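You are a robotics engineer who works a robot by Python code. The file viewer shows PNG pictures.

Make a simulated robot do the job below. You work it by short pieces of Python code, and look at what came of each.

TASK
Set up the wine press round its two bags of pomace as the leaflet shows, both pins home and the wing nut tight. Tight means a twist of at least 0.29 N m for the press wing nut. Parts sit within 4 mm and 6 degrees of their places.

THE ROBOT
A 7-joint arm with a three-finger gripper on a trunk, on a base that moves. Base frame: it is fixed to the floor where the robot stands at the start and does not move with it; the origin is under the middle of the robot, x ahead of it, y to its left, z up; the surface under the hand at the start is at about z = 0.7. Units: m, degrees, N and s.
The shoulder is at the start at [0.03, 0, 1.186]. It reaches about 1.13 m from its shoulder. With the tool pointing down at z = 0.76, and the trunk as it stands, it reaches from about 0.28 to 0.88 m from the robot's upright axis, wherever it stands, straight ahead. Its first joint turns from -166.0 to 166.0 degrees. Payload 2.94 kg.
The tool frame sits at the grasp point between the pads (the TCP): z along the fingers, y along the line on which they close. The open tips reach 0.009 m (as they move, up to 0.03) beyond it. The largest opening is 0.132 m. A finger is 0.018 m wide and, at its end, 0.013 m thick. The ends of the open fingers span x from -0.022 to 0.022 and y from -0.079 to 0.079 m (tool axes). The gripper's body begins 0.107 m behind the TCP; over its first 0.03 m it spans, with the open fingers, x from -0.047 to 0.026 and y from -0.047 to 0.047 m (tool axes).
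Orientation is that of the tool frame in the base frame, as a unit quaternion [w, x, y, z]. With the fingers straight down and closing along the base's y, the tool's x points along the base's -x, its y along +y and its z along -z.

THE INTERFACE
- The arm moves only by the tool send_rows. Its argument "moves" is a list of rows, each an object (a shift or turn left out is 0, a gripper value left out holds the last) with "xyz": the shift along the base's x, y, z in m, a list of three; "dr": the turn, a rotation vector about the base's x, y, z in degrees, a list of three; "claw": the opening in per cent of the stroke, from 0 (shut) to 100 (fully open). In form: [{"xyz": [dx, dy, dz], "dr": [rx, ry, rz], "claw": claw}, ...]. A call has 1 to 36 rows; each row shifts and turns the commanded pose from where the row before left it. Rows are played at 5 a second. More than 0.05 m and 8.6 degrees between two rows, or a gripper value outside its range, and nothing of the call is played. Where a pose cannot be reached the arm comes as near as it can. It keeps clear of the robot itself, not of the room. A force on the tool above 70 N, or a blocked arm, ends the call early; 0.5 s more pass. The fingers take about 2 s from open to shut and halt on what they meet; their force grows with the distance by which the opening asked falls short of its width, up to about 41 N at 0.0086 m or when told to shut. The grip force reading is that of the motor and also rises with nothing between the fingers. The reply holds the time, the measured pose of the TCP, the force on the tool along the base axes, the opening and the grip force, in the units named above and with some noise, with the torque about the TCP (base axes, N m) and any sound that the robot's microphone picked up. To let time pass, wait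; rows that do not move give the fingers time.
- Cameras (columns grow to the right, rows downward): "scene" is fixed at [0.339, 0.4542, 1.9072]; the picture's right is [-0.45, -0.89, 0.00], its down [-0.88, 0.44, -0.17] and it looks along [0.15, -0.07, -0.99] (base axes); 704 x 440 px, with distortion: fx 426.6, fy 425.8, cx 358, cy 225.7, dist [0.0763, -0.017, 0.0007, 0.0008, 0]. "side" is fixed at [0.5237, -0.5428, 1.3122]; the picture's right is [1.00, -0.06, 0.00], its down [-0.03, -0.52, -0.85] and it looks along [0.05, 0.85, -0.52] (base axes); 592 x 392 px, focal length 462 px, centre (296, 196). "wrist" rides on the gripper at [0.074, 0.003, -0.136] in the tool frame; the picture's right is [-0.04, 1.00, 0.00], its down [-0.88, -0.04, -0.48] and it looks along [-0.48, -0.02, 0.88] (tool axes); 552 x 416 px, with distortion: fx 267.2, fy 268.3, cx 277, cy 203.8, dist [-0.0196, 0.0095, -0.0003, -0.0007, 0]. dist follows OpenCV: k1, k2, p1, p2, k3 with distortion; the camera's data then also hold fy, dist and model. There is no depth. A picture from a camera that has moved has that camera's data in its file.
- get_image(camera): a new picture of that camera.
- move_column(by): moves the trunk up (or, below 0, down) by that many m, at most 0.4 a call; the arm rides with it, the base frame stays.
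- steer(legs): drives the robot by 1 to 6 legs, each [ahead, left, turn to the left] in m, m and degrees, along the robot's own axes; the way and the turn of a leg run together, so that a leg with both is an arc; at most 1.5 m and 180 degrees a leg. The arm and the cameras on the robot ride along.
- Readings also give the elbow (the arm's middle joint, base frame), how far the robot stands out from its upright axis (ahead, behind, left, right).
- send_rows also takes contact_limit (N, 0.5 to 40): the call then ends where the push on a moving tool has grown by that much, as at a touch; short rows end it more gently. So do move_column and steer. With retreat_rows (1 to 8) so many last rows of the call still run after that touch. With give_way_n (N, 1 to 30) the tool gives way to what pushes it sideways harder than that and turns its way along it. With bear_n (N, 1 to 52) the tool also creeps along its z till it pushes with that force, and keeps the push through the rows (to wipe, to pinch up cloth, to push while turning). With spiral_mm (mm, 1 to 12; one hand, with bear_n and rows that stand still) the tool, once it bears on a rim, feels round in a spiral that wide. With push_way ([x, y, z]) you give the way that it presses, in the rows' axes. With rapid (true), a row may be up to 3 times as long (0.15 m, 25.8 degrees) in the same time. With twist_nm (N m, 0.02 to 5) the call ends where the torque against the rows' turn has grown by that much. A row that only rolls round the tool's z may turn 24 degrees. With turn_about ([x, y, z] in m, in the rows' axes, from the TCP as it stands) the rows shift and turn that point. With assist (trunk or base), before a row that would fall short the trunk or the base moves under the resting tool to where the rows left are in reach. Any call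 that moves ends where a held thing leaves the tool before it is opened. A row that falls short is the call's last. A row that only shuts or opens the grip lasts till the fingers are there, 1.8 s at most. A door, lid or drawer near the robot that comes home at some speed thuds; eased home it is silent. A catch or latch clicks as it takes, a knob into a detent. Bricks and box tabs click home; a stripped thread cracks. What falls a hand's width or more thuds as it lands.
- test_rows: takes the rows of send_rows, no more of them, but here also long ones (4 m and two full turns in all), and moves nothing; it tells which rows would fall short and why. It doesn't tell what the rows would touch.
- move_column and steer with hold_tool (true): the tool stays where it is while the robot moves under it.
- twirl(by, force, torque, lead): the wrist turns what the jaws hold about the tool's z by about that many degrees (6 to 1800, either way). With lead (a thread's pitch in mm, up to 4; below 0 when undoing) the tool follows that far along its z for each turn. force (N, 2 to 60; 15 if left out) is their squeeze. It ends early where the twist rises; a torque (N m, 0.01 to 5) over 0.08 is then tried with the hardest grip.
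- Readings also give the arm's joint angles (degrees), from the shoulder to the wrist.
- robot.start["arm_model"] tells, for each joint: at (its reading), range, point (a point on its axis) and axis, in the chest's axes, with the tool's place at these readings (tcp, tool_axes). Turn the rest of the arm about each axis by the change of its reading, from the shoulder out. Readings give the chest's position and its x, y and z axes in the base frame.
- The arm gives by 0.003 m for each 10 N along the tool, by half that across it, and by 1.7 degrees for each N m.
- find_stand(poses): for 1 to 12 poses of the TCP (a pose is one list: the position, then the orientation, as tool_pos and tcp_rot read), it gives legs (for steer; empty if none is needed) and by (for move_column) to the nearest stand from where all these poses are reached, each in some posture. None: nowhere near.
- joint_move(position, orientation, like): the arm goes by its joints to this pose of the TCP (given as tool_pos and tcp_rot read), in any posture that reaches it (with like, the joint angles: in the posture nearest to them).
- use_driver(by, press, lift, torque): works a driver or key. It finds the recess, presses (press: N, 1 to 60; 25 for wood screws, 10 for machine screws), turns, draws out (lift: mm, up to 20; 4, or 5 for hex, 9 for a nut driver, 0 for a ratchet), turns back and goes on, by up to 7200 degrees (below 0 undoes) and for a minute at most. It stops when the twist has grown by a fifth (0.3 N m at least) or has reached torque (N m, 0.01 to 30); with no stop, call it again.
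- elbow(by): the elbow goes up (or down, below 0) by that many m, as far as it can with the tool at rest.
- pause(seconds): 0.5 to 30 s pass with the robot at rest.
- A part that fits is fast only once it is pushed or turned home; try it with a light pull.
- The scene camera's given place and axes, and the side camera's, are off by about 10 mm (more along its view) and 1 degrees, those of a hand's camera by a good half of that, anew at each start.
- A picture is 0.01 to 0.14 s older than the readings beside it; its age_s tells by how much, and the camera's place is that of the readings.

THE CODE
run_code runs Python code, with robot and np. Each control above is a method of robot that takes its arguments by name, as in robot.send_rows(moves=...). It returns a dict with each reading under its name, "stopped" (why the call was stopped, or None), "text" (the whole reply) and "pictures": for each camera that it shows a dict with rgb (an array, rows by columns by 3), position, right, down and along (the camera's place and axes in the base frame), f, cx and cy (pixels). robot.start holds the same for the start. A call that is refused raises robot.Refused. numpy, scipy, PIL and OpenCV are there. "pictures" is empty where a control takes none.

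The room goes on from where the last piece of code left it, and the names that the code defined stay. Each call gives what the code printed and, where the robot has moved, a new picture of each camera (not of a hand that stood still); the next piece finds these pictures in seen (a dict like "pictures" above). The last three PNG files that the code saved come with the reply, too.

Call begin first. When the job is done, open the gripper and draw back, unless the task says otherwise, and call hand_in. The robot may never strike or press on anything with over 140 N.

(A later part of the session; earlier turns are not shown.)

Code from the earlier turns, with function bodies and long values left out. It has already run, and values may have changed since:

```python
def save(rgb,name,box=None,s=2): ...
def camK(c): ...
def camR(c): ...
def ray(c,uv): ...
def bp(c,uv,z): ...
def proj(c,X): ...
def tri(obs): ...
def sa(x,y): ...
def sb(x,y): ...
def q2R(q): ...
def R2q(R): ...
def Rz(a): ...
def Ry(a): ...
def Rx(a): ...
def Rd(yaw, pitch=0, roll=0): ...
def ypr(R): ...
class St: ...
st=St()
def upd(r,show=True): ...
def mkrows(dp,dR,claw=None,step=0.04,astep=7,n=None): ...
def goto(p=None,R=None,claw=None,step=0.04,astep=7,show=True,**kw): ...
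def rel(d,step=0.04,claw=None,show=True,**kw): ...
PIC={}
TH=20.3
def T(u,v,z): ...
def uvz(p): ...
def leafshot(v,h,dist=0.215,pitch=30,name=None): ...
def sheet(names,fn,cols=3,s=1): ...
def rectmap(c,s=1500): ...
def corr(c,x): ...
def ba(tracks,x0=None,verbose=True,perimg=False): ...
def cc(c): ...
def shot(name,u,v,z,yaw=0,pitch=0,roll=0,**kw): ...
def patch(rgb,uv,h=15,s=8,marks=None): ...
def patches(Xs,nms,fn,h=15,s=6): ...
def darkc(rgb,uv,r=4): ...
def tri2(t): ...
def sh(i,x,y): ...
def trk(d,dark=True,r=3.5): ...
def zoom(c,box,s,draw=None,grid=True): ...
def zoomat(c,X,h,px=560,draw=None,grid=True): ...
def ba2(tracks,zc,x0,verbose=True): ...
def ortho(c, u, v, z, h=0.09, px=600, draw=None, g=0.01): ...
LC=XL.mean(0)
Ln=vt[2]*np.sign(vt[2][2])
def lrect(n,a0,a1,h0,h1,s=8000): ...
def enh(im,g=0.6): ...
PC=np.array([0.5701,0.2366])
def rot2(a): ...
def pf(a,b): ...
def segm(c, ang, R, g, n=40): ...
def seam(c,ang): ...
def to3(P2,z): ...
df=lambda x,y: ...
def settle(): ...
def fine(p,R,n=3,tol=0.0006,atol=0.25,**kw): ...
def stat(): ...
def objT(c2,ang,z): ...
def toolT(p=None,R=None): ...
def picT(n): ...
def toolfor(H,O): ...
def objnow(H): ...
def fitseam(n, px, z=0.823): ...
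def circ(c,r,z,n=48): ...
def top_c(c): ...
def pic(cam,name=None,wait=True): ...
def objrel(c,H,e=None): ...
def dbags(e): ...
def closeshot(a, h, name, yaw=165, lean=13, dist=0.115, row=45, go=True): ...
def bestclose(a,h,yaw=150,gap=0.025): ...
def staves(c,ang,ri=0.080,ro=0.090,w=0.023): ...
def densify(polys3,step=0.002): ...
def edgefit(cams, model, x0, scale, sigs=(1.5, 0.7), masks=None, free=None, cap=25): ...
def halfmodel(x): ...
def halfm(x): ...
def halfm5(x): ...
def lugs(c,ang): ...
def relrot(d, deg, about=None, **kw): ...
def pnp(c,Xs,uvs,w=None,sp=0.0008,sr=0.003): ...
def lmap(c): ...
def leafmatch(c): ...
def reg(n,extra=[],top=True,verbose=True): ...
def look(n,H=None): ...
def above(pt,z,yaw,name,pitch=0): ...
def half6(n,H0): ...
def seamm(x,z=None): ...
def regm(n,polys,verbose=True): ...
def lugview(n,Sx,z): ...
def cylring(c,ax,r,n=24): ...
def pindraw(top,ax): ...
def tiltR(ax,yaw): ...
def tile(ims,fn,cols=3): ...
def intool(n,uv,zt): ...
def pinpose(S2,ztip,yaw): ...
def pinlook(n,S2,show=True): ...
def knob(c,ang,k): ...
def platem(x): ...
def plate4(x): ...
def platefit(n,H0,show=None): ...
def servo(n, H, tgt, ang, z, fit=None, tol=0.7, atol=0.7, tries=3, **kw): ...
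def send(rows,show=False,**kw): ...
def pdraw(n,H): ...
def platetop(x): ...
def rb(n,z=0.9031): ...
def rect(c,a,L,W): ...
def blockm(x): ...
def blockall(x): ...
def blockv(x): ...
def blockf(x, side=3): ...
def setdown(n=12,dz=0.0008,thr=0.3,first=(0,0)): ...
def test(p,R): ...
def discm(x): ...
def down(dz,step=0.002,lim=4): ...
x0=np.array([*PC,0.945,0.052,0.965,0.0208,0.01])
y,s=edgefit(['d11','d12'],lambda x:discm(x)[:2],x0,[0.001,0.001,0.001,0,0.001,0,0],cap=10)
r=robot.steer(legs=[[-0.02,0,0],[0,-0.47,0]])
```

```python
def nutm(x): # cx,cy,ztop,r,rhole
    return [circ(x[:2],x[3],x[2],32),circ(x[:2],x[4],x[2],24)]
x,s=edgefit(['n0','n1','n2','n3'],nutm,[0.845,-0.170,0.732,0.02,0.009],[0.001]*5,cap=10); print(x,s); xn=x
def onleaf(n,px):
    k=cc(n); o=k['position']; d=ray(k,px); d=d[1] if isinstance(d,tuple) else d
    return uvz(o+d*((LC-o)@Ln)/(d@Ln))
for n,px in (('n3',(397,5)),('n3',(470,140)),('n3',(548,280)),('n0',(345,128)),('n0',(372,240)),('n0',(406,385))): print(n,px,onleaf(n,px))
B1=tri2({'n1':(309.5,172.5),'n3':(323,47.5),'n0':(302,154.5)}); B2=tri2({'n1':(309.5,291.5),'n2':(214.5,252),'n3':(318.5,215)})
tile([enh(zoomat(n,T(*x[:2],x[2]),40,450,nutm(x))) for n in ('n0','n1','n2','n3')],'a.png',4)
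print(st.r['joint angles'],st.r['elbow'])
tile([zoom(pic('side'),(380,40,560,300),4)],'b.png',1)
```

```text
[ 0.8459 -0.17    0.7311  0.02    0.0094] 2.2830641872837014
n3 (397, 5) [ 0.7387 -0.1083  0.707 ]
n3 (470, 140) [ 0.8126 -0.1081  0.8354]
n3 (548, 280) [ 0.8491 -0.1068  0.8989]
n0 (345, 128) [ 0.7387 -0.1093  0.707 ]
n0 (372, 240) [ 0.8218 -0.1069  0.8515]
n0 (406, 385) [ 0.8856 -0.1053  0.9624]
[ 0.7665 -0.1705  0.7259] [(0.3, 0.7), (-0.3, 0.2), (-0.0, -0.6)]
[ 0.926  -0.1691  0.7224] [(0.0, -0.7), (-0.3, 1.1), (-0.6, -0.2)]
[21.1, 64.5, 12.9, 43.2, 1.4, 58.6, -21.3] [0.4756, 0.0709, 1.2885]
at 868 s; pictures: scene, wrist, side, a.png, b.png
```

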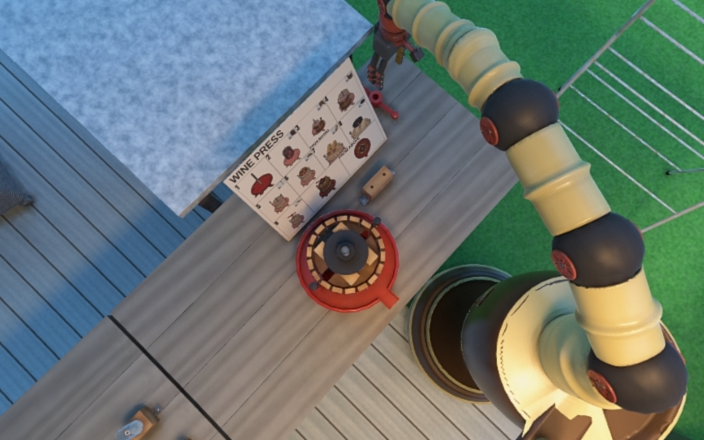

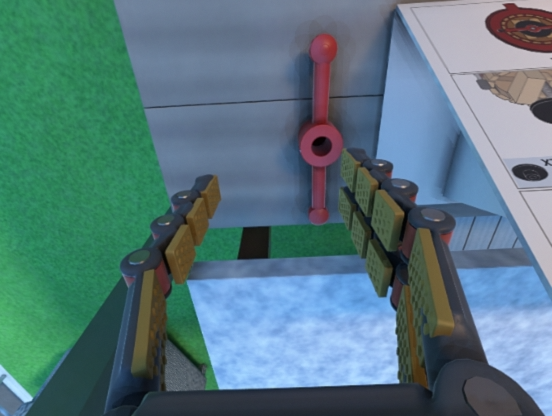

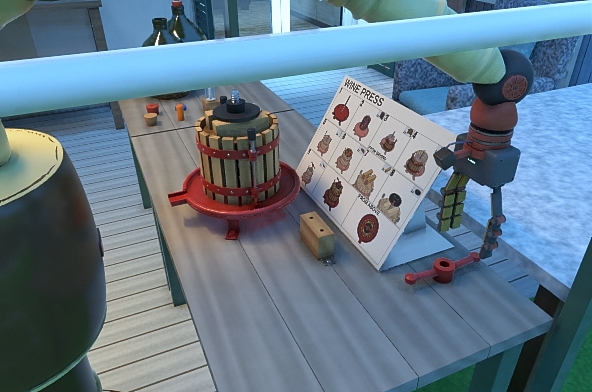

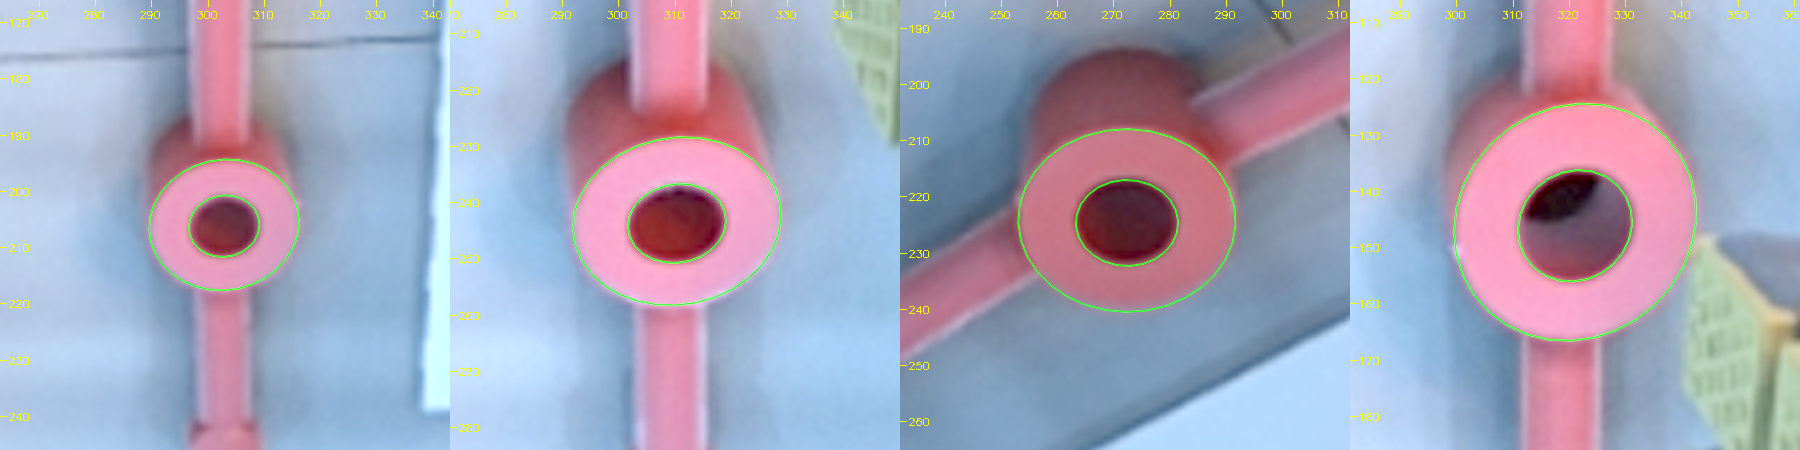

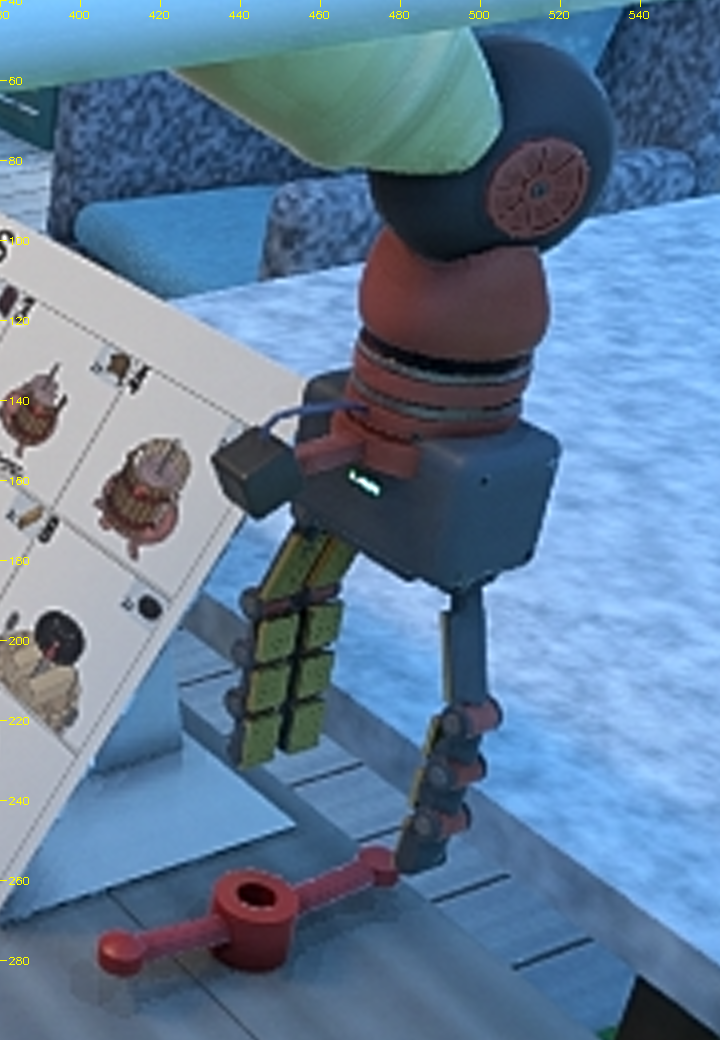

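```python
send([{'claw':42}])
goto(T(0.8459,-0.1705,0.84),Rd(TH+0.5),step=0.005,contact_limit=3); stat()
goto(T(0.8459,-0.1705,0.775),Rd(TH+0.5),step=0.005,contact_limit=3); stat()
pic('wrist','n4')
y,s=edgefit(['n4'],nutm,xn,[0.001,0.001,0,0,0],cap=10); print(y[:2],s,uvz(PIC['n4']['tp']))
tile([enh(zoomat('n4',T(*y[:2],y[2]),80,700,nutm(y))),zoom(pic('side'),(380,100,560,300),3.5)],'a.png',2)
```

```text
t 871.3 uvz [ 0.8491 -0.1697  0.8389] ypr [0.3 0.1 0.1] Fuvz [-0.5 -0.4  0.3] M [0.05 0.04 0.  ] w 0.0547 g 0.1  
t 874.4 uvz [ 0.845  -0.1724  0.7769] ypr [0.8 0.  0.1] Fuvz [ 0.5 -0.1  0. ] M [-0.03  0.01 -0.03] w 0.0547 g 0.1  
[ 0.8458 -0.1714] 1.9911435069239274 [ 0.8446 -0.1713  0.7768]
at 875 s; pictures: scene, wrist, side, a.png
```

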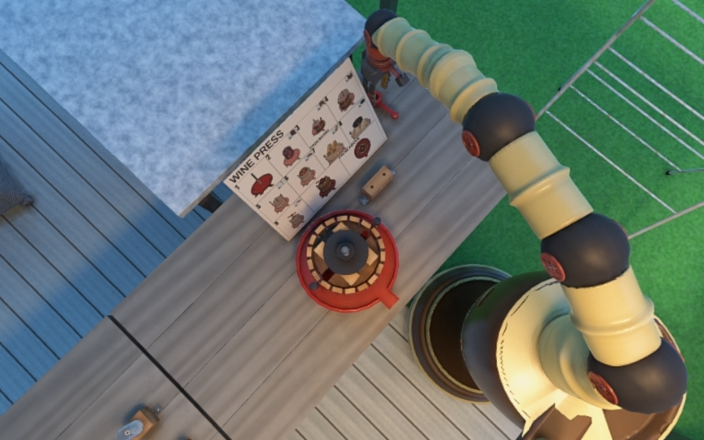

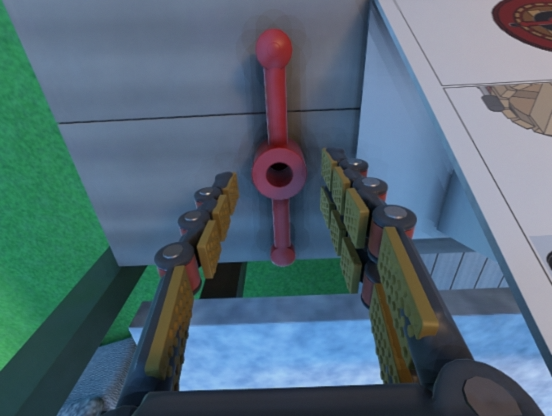

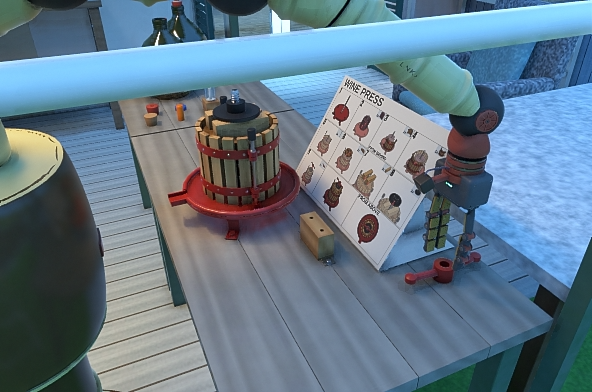

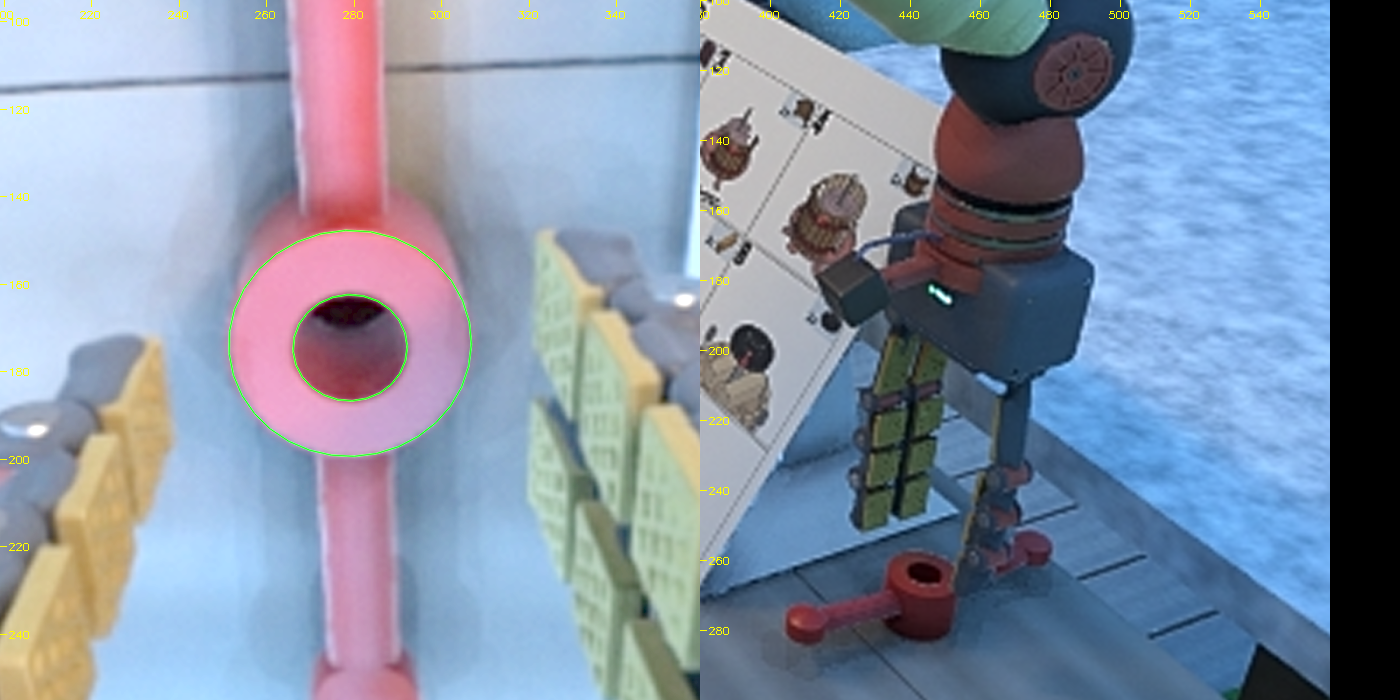

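```python
e=np.r_[y[:2]+[0,-0.0008],0.737]-uvz(PIC['n4']['tp'])
r=rel(list(e),step=0.004,contact_limit=3); stat()
pic('wrist','n5')
y,s=edgefit(['n5'],nutm,np.r_[y[:2],xn[2:]],[0.001,0.001,0,0,0],cap=10); d=(y[:2]-uvz(PIC['n5']['tp'])[:2]); print(d*1000,s,uvz(PIC['n5']['tp']))
if not r['stopped'] and np.abs(d).max()<0.003:
    rel([d[0],d[1]-0.0008,0.737-uvz(PIC['n5']['tp'])[2]],step=0.002,contact_limit=3)
    send([{'claw':33},{'claw':27},{},{}]); stat()
    send([{'claw':0},{},{}]); stat()
    pic('wrist','n6'); zg=PIC['n6']['tp'][2]
    rel([0,0,0.01],step=0.003); stat()
    rel([0,-0.015,0.02],step=0.005); stat()
    rel([0,-0.015,0.04],step=0.02); stat()
    pic('wrist','n7'); tp=uvz(PIC['n7']['tp']); dz=tp[2]-zg
    x0=xn.copy(); x0[:2]=tp[:2]; x0[2]+=dz
    y,s=edgefit(['n7'],nutm,x0,[0.001,0.001,0,0,0],cap=10); print(((y[:2]-tp[:2])*1000).round(1),(y[2]-tp[2])*1000,s)
    y2,s=edgefit(['n7'],nutm,y,[0.001,0.001,0.001,0,0.001],cap=10); print(((y2[:2]-tp[:2])*1000).round(1),(y2[2]-tp[2])*1000,y2[4],s)
    tile([enh(zoom('n6',(180,20,380,320),3)),enh(zoom('n7',(180,20,380,320),3,nutm(y)))],'a.png',2)
```

```text
t 878.0 uvz [ 0.8487 -0.1722  0.7348] ypr [0.7 0.  0.1] Fuvz [-0.4  0.1  0.6] M [ 0.01 -0.03  0.01] w 0.0547 g 0.0  
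[0.309  1.5796] 2.1213384078531092 [ 0.8471 -0.1727  0.736 ]
t 880.6 uvz [ 0.8469 -0.1716  0.7374] ypr [ 0.6 -0.5  0.3] Fuvz [-0.3 -0.3  0.7] M [ 0.02  0.03 -0.04] w 0.0389 g 11.6  
t 881.8 uvz [ 0.8469 -0.1716  0.7374] ypr [ 0.4 -0.4  0.4] Fuvz [ 0.3 -0.2  0.2] M [ 0.05 -0.02 -0.04] w 0.0389 g 39.0  
t 883.6 uvz [ 0.8473 -0.1728  0.7466] ypr [ 0.6 -0.5  0.3] Fuvz [-0.2 -0.  -3.9] M [ 0.02 -0.02  0.  ] w 0.0389 g 39.3  
t 885.1 uvz [ 0.8414 -0.186   0.767 ] ypr [ 0.6 -0.4  0.3] Fuvz [-0.3 -0.4 -4. ] M [ 0.    0.   -0.01] w 0.0389 g 38.6  
t 886.2 uvz [ 0.8366 -0.1984  0.8061] ypr [ 0.6 -0.5  0.3] Fuvz [ 0.2 -0.6 -5.1] M [-0.   -0.01 -0.02] w 0.0389 g 38.5  
[-0.6  0.6] -6.3057592657126404 1.819229748544788
[-0.1  0.7] -7.3772541443218875 0.009823118026201475 1.8554360289740783
at 887 s; pictures: scene, wrist, side, a.png
```

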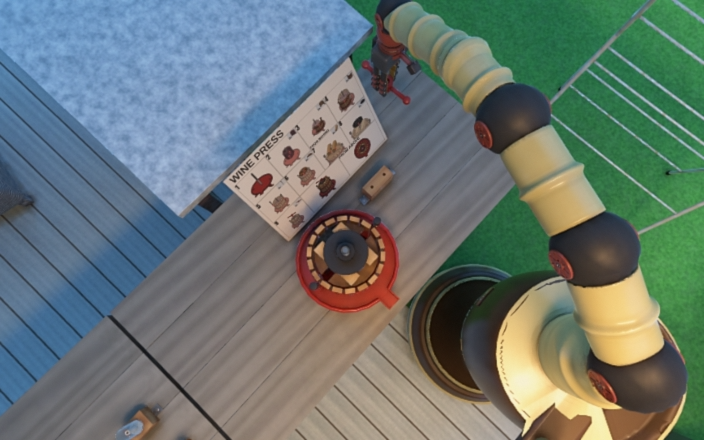

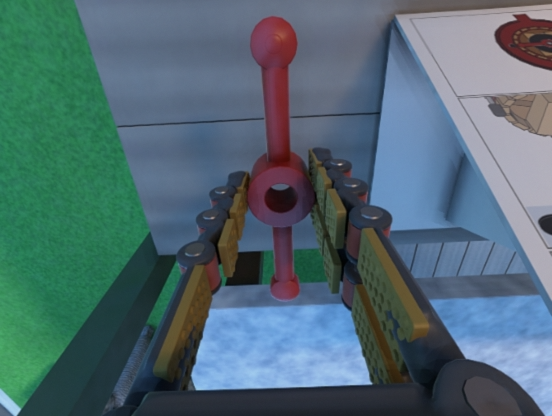

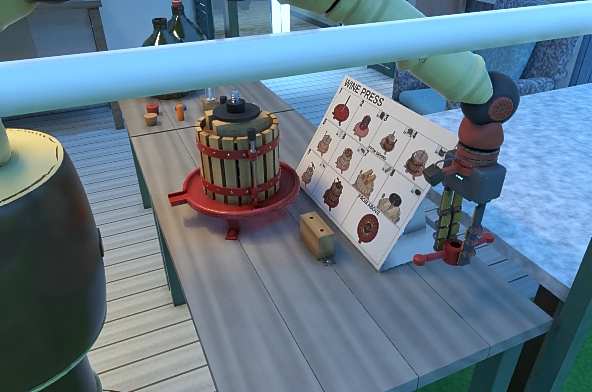

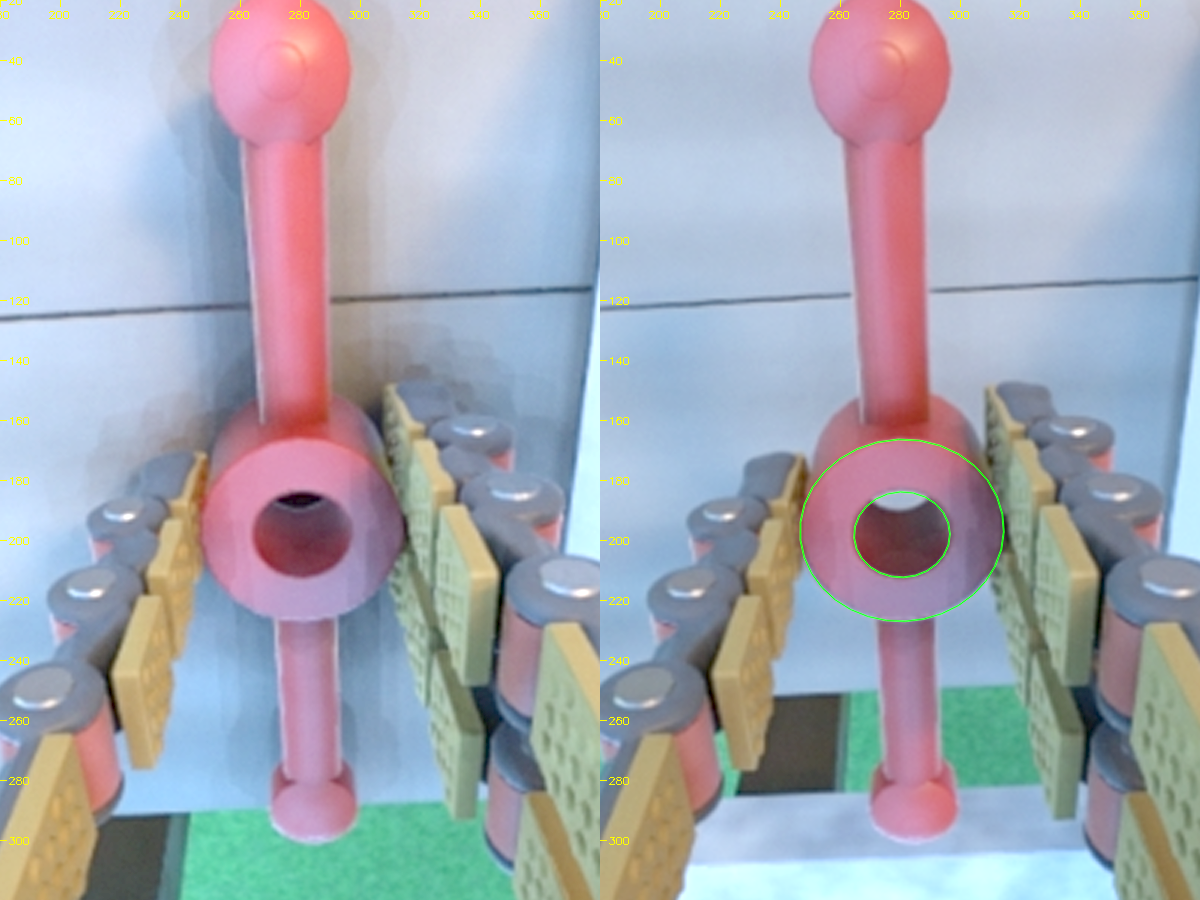

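```python
Hn=np.linalg.inv(picT('n7'))@objT(tp[:2]+[-0.0003,0.0007],0.5,tp[2]-0.0374)
print(Hn.round(4))
# nut axis taken along the tool's z
Hn[:3,:3]=np.linalg.inv(Rd(TH+0.5))@Rz(TH+0.5); Hn[:3,3]=[0.0002,0.0007,0.0374]
goto(T(0.70,-0.20,0.90),Rd(TH+0.5),step=0.03)
goto(T(0.62,-0.08,1.06),None,step=0.03)
p,R=toolfor(Hn,objT(PC+[0.05,0.0],0,1.015)); goto(p,R,step=0.03)
pic('wrist','n8'); o=reg('n8'); objrel(o,Hn,np.zeros(3))
p,R=toolfor(Hn,objT(PC,0,1.003)); goto(p,R,step=0.01)
servo('n9',Hn,np.zeros(2),0,0.998,tol=0.5,atol=3,tries=4)
print(st.r['mean force'],st.r['joint angles'],ypr(st.R),st.r.get("joints allow a turn about the tool's z of"))
tp=uvz(PIC['n9']['tp']); x0=xn.copy(); x0[:2]=tp[:2]; x0[2]=tp[2]-0.0068; x0[4]=0.0097
y,s=edgefit(['n9'],nutm,x0,[0.001,0.001,0,0,0],cap=10); print(((y[:2]-tp[:2])*1000).round(1),((y[:2]-PC)*1000).round(1))
tile([enh(zoom('n9',(220,130,340,250),6,nutm(y)+[circ(PC,0.0057,0.9926)]))],'a.png',1)
```

```text
[[-1.     -0.0012  0.0071  0.    ]
 [-0.0011  1.      0.0054  0.0005]
 [-0.0072  0.0054 -1.      0.0374]
 [ 0.      0.      0.      1.    ]]
reg n8 leaf 62 rms 0.12 other [] shift [-0.2 -0.   0.3] rot [ 0.   -0.    0.06]
obj rel mm [51.4  2.1] z 1.0162 ang [ 0.5 -0.2 -0. ] top [0. 0. 0.]
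obj rel mm [-1.1 -0.2] z 1.0037 ang [-0.  -0.1 -0.1] top [0. 0. 0.]
obj rel mm [ 0.3 -1. ] z 0.9984 ang [ 0.  -0.1 -0.1] top [0. 0. 0.]
obj rel mm [-0.5  0.2] z 0.9979 ang [ 0.  -0.  -0.1] top [0. 0. 0.]
obj rel mm [0.2 0.5] z 0.9977 ang [ 0.  -0.1 -0.1] top [0. 0. 0.]
[-0.07, 0.06, -4.08] [-17.6, 5.3, 29.5, 98.9, 1.0, 45.2, 17.8] [20.2816  0.1128 -0.0202] None
[-0.3  0.7] [-0.   0.6]
at 901 s; pictures: scene, wrist, side, a.png
```

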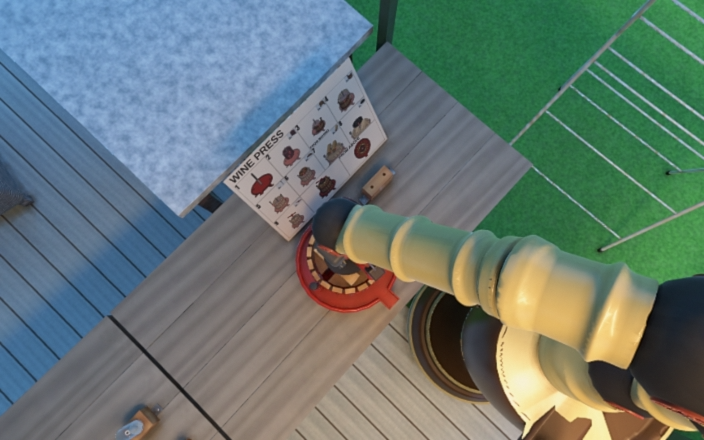

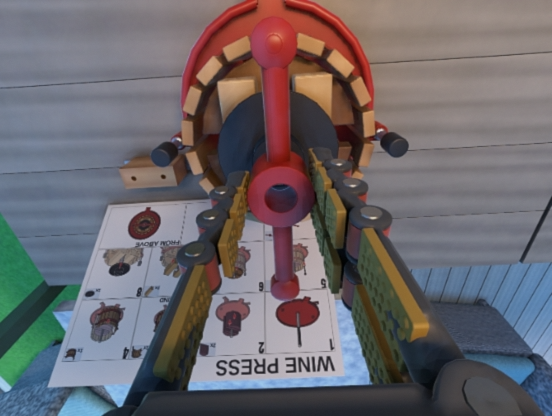

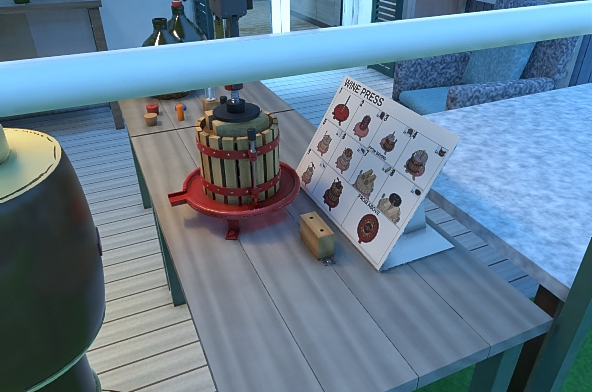

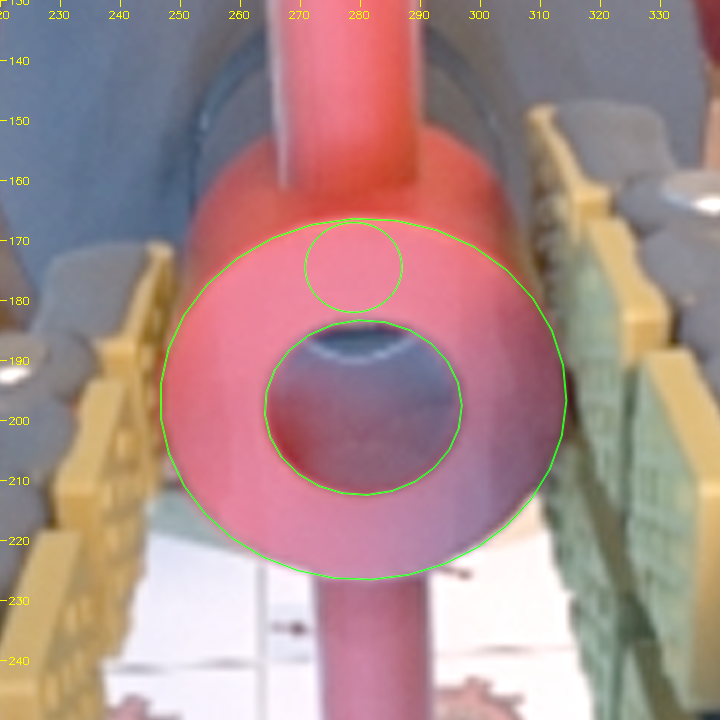

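```python
def ft():
    r=st.r; return 'z %.4f uv %s F %s M %s yaw %.1f'%(objnow(Hn)[0][2],((objnow(Hn)[0][:2]-PC)*1000).round(1),uvz(r['mean force']).round(1),uvz(r['moment']).round(2),ypr(st.R)[0]-TH)
r=send([{'xyz':list(T(0,-0.0003,-0.001))}]+[{'xyz':[0,0,-0.001]}]*3+[{},{}],contact_limit=3); print(ft())
for i in range(14):
    r=send([{'xyz':[0,0,-0.001]},{},{},{}]); print(ft())
    if r['mean force'][2]>-1.0: break
print(r['text'])
```

```text
z 0.9934 uv [ 0.8 -0.3] F [ 1.7  0.1 -4.2] M [ 0.01 -0.08  0.02] yaw -0.0
z 0.9929 uv [ 1.2 -0.3] F [ 4.2  0.1 -3.3] M [ 0.04 -0.05  0.03] yaw -0.0
z 0.9929 uv [ 1.2 -0.3] F [ 3.5  0.3 -2.3] M [ 0.03 -0.04 -0.03] yaw -0.0
z 0.9929 uv [ 1.2 -0.3] F [ 1.1 -1.6  3.2] M [ 0.06 -0.04 -0.03] yaw -0.0
t: 904.6
tool_pos: [0.4541, 0.4192, 1.0303]
tcp_rot: [0.002, -0.176, 0.984, 0.0]
ft_force: [1.7, -1.7, 3.6]
mean force: [1.55, -1.08, 3.17]
moment: [0.07, -0.02, -0.03]
width: 0.0389
gripper_force: 39.0
joint angles: [-17.5, 5.6, 29.8, 98.8, 1.0, 44.5, 17.7]
elbow: [0.1908, 0.1874, 1.5651]
joints allow a turn about the tool's z of: [150.0, -190.0]
trunk travel left (down, up): [-0.246, 0.294]
robot x, y, heading: [0.0196, 0.0591, 21.2]
stands out: [0.596, 0.295, 0.34, 0.269]
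chest position: [0.025, 0.0858, 1.1865]
chest axes: [[0.9322, 0.3616, -0.0135], [-0.3618, 0.9321, -0.0186], [0.0059, 0.0222, 0.9997]]
at 905 s; pictures: scene, wrist, side
```

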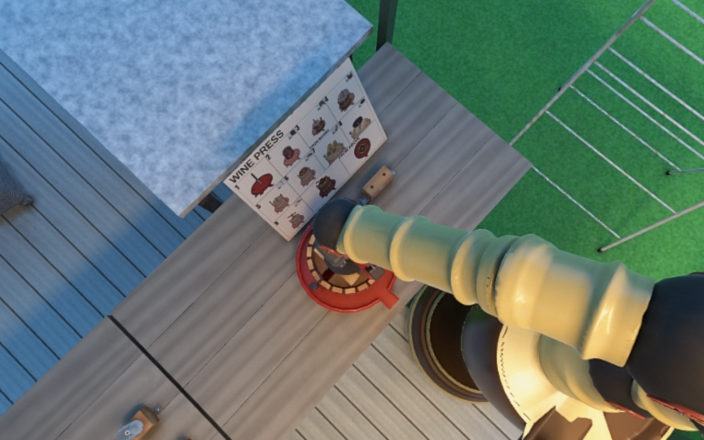

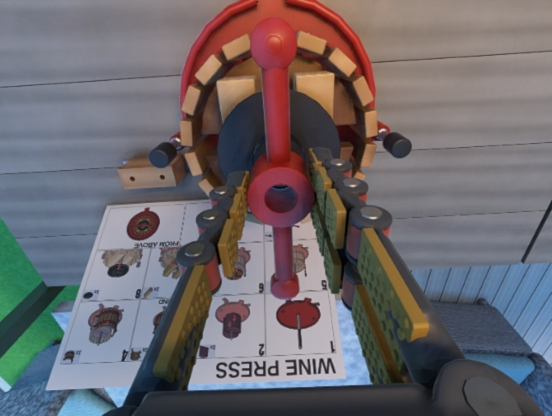

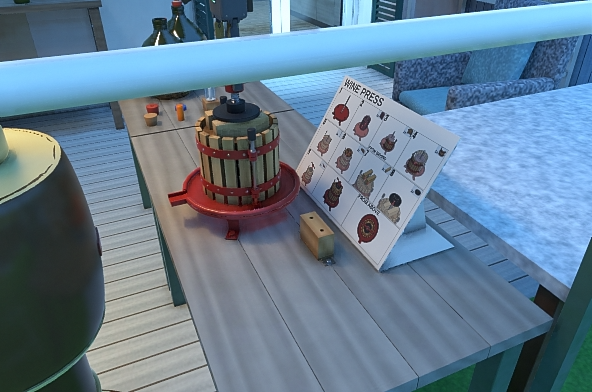

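```python
pic('wrist','n10'); o=reg('n10',top=False); objrel(o,Hn,np.zeros(3))
tp=uvz(o['tp']); x0=xn.copy(); x0[:2]=tp[:2]; x0[2]=tp[2]-0.0068; x0[4]=0.0097
y,s=edgefit(['n10'],nutm,x0,[0.001,0.001,0,0,0],cap=10); print(((y[:2]-tp[:2])*1000).round(1),((y[:2]-PC)*1000).round(1))
sd=pic('side','s10')
tile([enh(zoom('n10',(220,130,340,250),6,nutm(y)+[circ(PC,0.009,0.989),circ(y[:2],0.0097,y[2]-0.031)])),zoom(sd,(205,70,265,130),12)],'a.png',2)
```

```text
reg n10 leaf 61 rms 0.09 other [] shift [ 0.   0.1 -0. ] rot [-0.05  0.06 -0.02]
obj rel mm [0.9 0. ] z 0.993 ang [ 0.  -0.3 -0. ] top [0. 0. 0.]
[-0.1  0.7] [ 0.8 -0. ]
at 906 s; pictures: scene, wrist, side, a.png
```

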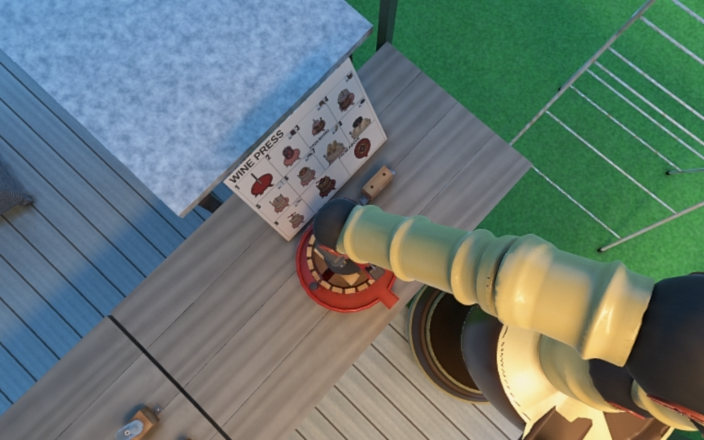

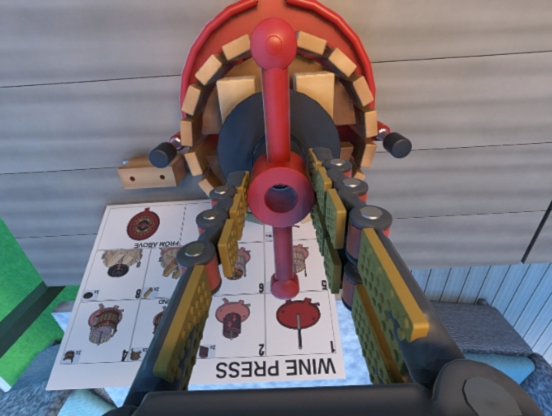

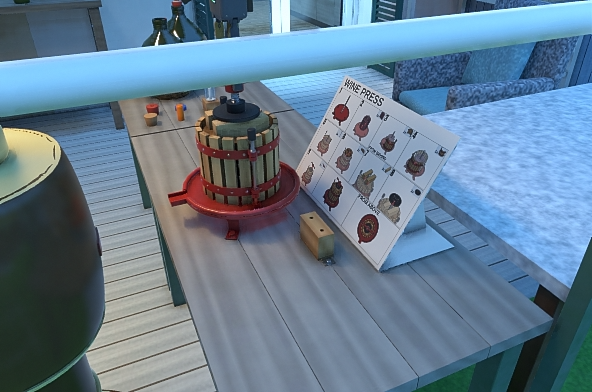

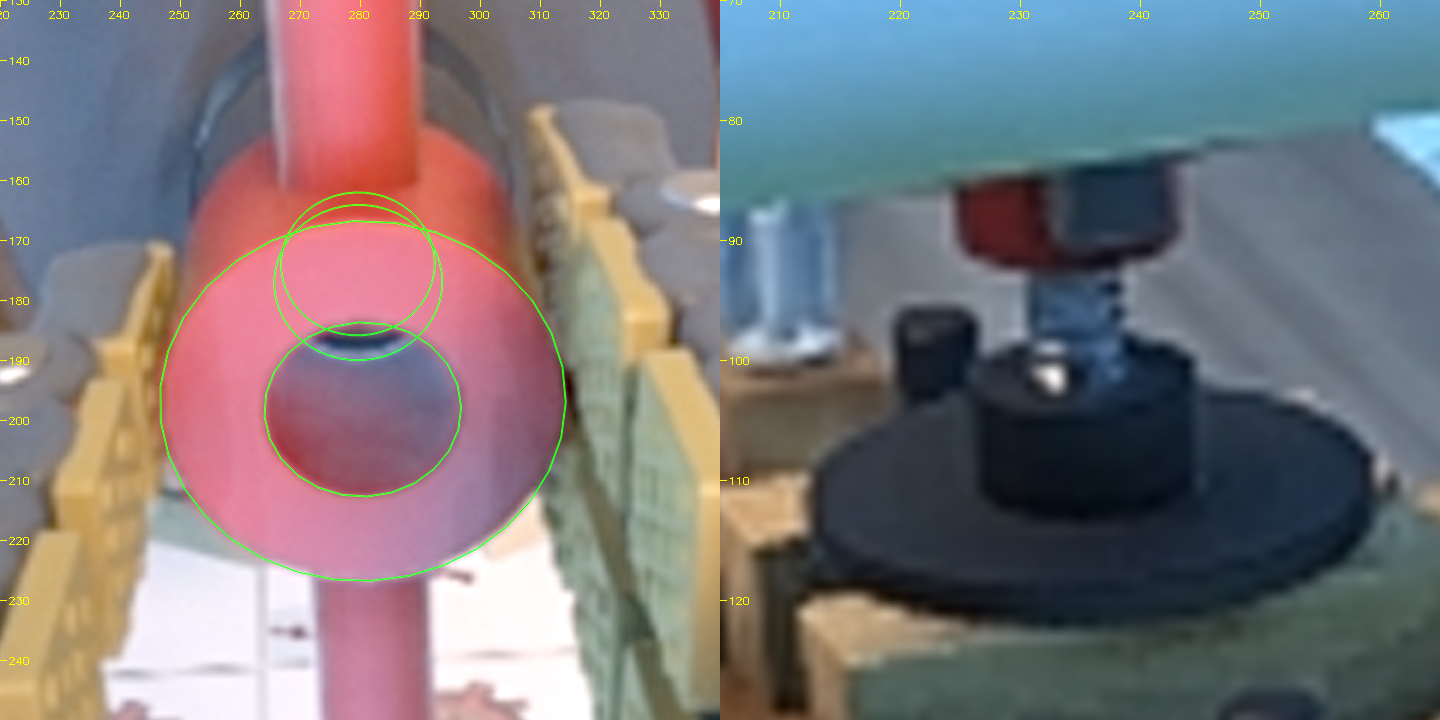

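```python
def turn(deg,lead=0.0,step=10,**kw):
    n=int(np.ceil(abs(deg)/step)); ta=st.R@Hn[:3,3]
    rows=[{'xyz':[0,0,-lead*deg/360/n],'dr':[0,0,-deg/n]}]*n+[{},{},{}]
    r=robot.send_rows(moves=rows,turn_about=list(ta),**kw); upd(r,False)
    extra={k:r[k] for k in r if k not in robot.start and k not in ('mean force',"joints allow a turn about the tool's z of",'stopped')}
    print(ft(), r['stopped'] or '', extra or ''); return r
for i in range(6):
    r=turn(20,0,twist_nm=0.25)
    if r['stopped']: break
```

```text
z 0.9914 uv [ 1.9 -0.3] F [ 2.  -0.2  3.4] M [0.03 0.03 0.  ] yaw -20.0  
z 0.9911 uv [ 1.8 -0.4] F [ 0.7 -1.5  3.9] M [-0.08 -0.04  0.06] yaw -40.2  
z 0.9928 uv [ 0.6 -0.4] F [ 0.9 -2.2  2.3] M [0.02 0.02 0.  ] yaw -59.9  
z 0.9926 uv [ 0.7 -0.4] F [ 1.8 -1.9  2.2] M [-0.04 -0.05 -0.06] yaw -80.3  
z 0.9923 uv [ 0.7 -0.3] F [ 2.6 -1.4  0.2] M [-0.11 -0.22  0.03] yaw -99.9  
z 0.9914 uv [1.3 0.8] F [ 2.9 -2.3 -0.4] M [ 0.03 -0.05 -0.01] yaw -120.1
at 912 s; pictures: scene, wrist, side
```

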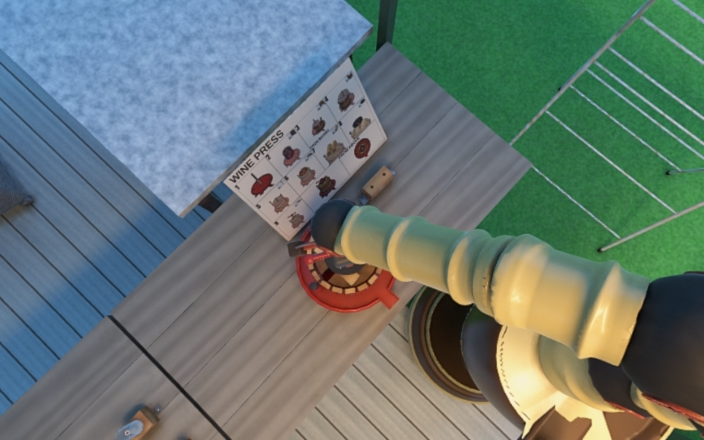

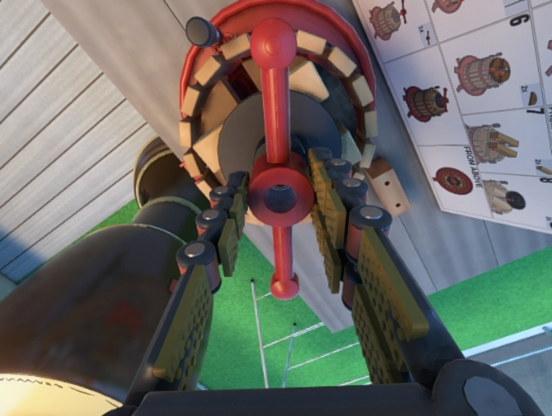

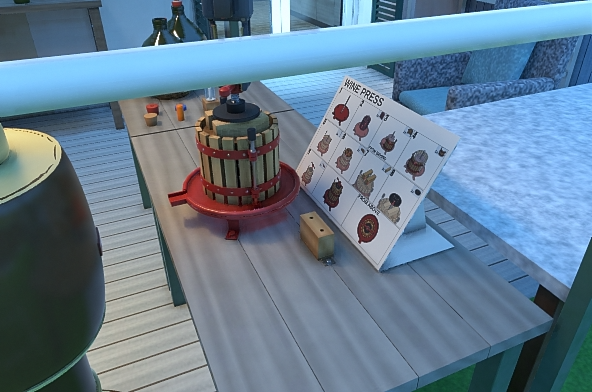

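```python
r=turn(25,0.004,twist_nm=0.25)
for i in range(4):
    r=send([{'xyz':[0,0,0.0008]},{},{},{}]); print(ft())
    if r['mean force'][2]<-8: break
print(r["joints allow a turn about the tool's z of"] if "joints allow a turn about the tool's z of" in r else r['joint angles'])
```

```text
z 0.9911 uv [1.3 0.8] F [ 3.8 -2.6 -0.2] M [-0.14 -0.2   0.06] yaw -145.0  
z 0.9911 uv [1.3 0.8] F [ 2.8 -2.  -1.6] M [-0.15 -0.22  0.02] yaw -145.0
z 0.9911 uv [1.3 0.8] F [ 3.2 -1.  -1.7] M [-0.15 -0.19  0.05] yaw -145.0
z 0.9911 uv [1.3 0.8] F [ 3.5 -1.2 -4.1] M [-0.14 -0.19  0.05] yaw -145.1
z 0.9911 uv [1.3 0.8] F [ 4.  -1.  -6.2] M [-0.12 -0.23  0.01] yaw -145.1
[0.0, -330.0]
at 917 s; pictures: scene, wrist, side
```

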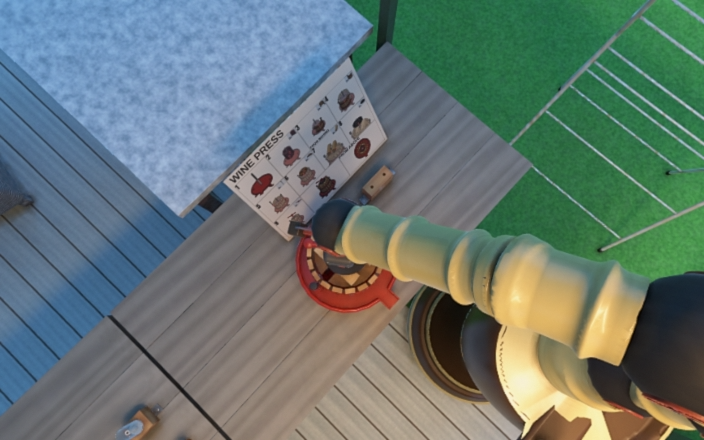

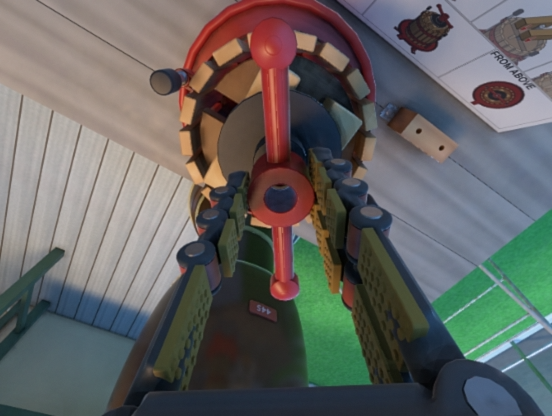

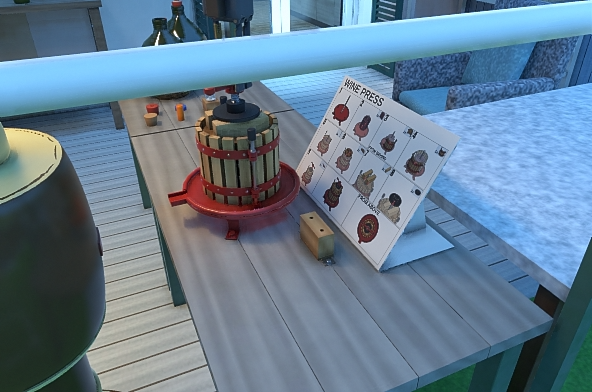

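```python
r=send([{'xyz':[0,0,0.001]},{},{},{}]); print(ft())
held=r['mean force'][2]<-7.5
if held:
    r=send([{'xyz':list(T(0.0005,-0.0002,-0.0032))},{},{},{}]); print(ft())
    r=send([{'claw':32},{},{},{}]); print(ft(), r['width'])
    pic('wrist','n11')
    r=send([{'claw':42},{},{},{}]); print(ft(), r['width'])
    pic('wrist','n12'); o=reg('n12',top=False)
    x0=xn.copy(); x0[:2]=PC; x0[2]=0.9911+0.0306; x0[4]=0.0097
    y,s=edgefit(['n12'],nutm,x0,[0.001,0.001,0.001,0,0],cap=10); print(((y[:2]-PC)*1000).round(1),y[2],s)
    tile([enh(zoom(n,(180,10,380,320),3,nutm(y))) for n in ('n11','n12')],'a.png',2)
```

```text
z 0.9911 uv [1.3 0.8] F [ 4.4 -1.3 -6.2] M [-0.13 -0.25  0.01] yaw -145.1
at 918 s; pictures: scene, wrist, side
```

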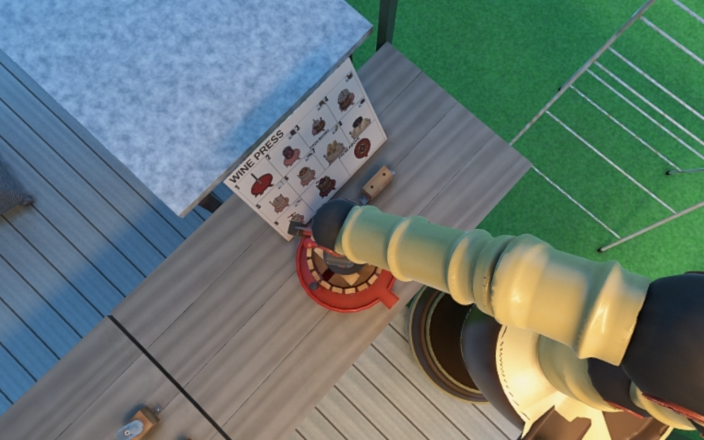

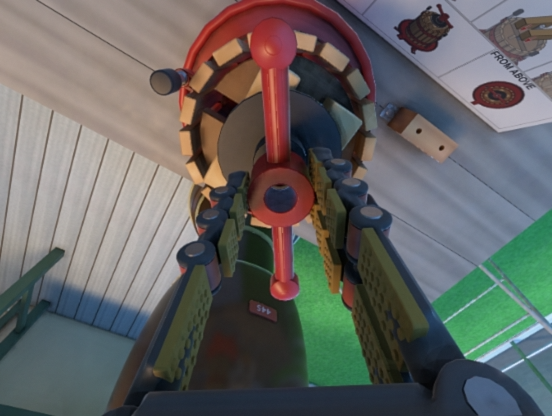

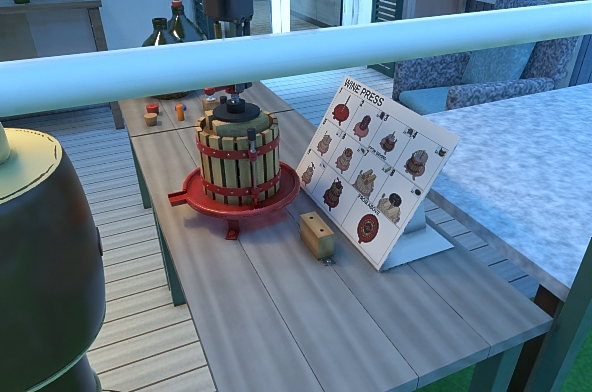

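```python
r=send([{'xyz':[0,0,0.001]},{},{},{}]); print(ft())
held=r['mean force'][2]<-7.2 and objnow(Hn)[0][2]<0.9925
if held:
    r=send([{'xyz':list(T(0.0005,-0.0002,-0.004))},{},{},{}]); print(ft())
    r=send([{'claw':32},{},{},{}]); print(ft(), r['width'])
    pic('wrist','n11')
    r=send([{'claw':42},{},{},{}]); print(ft(), r['width'])
    pic('wrist','n12'); o=reg('n12',top=False)
    x0=xn.copy(); x0[:2]=PC; x0[2]=0.9911+0.0306; x0[4]=0.0097
    y,s=edgefit(['n12'],nutm,x0,[0.001,0.001,0.001,0,0],cap=10); print(((y[:2]-PC)*1000).round(1),y[2],s)
    tile([enh(zoom(n,(180,10,380,320),3,nutm(y))) for n in ('n11','n12')],'a.png',2)
```

```text
z 0.9911 uv [1.3 0.8] F [  6.8  -2.8 -10.9] M [-0.13 -0.24  0.  ] yaw -145.1
z 0.9911 uv [1.3 0.7] F [ 4.6 -2.  -2.5] M [-0.15 -0.15  0.  ] yaw -145.1
z 0.9900 uv [0.3 0.4] F [ 1.7 -1.3  0.1] M [ 0.    0.03 -0.01] yaw -145.1 0.0419
z 0.9901 uv [ 0.6 -0.2] F [ 0.   0.1 -0.1] M [0. 0. 0.] yaw -145.1 0.0554
reg n12 leaf 17 rms 0.07 other [] shift [-0.2 -0.3  0.1] rot [-0.1   0.01  0.14]
[-0.  -0.6] 1.0202661658112842 2.230520147060497
at 924 s; pictures: scene, wrist, side, a.png
```

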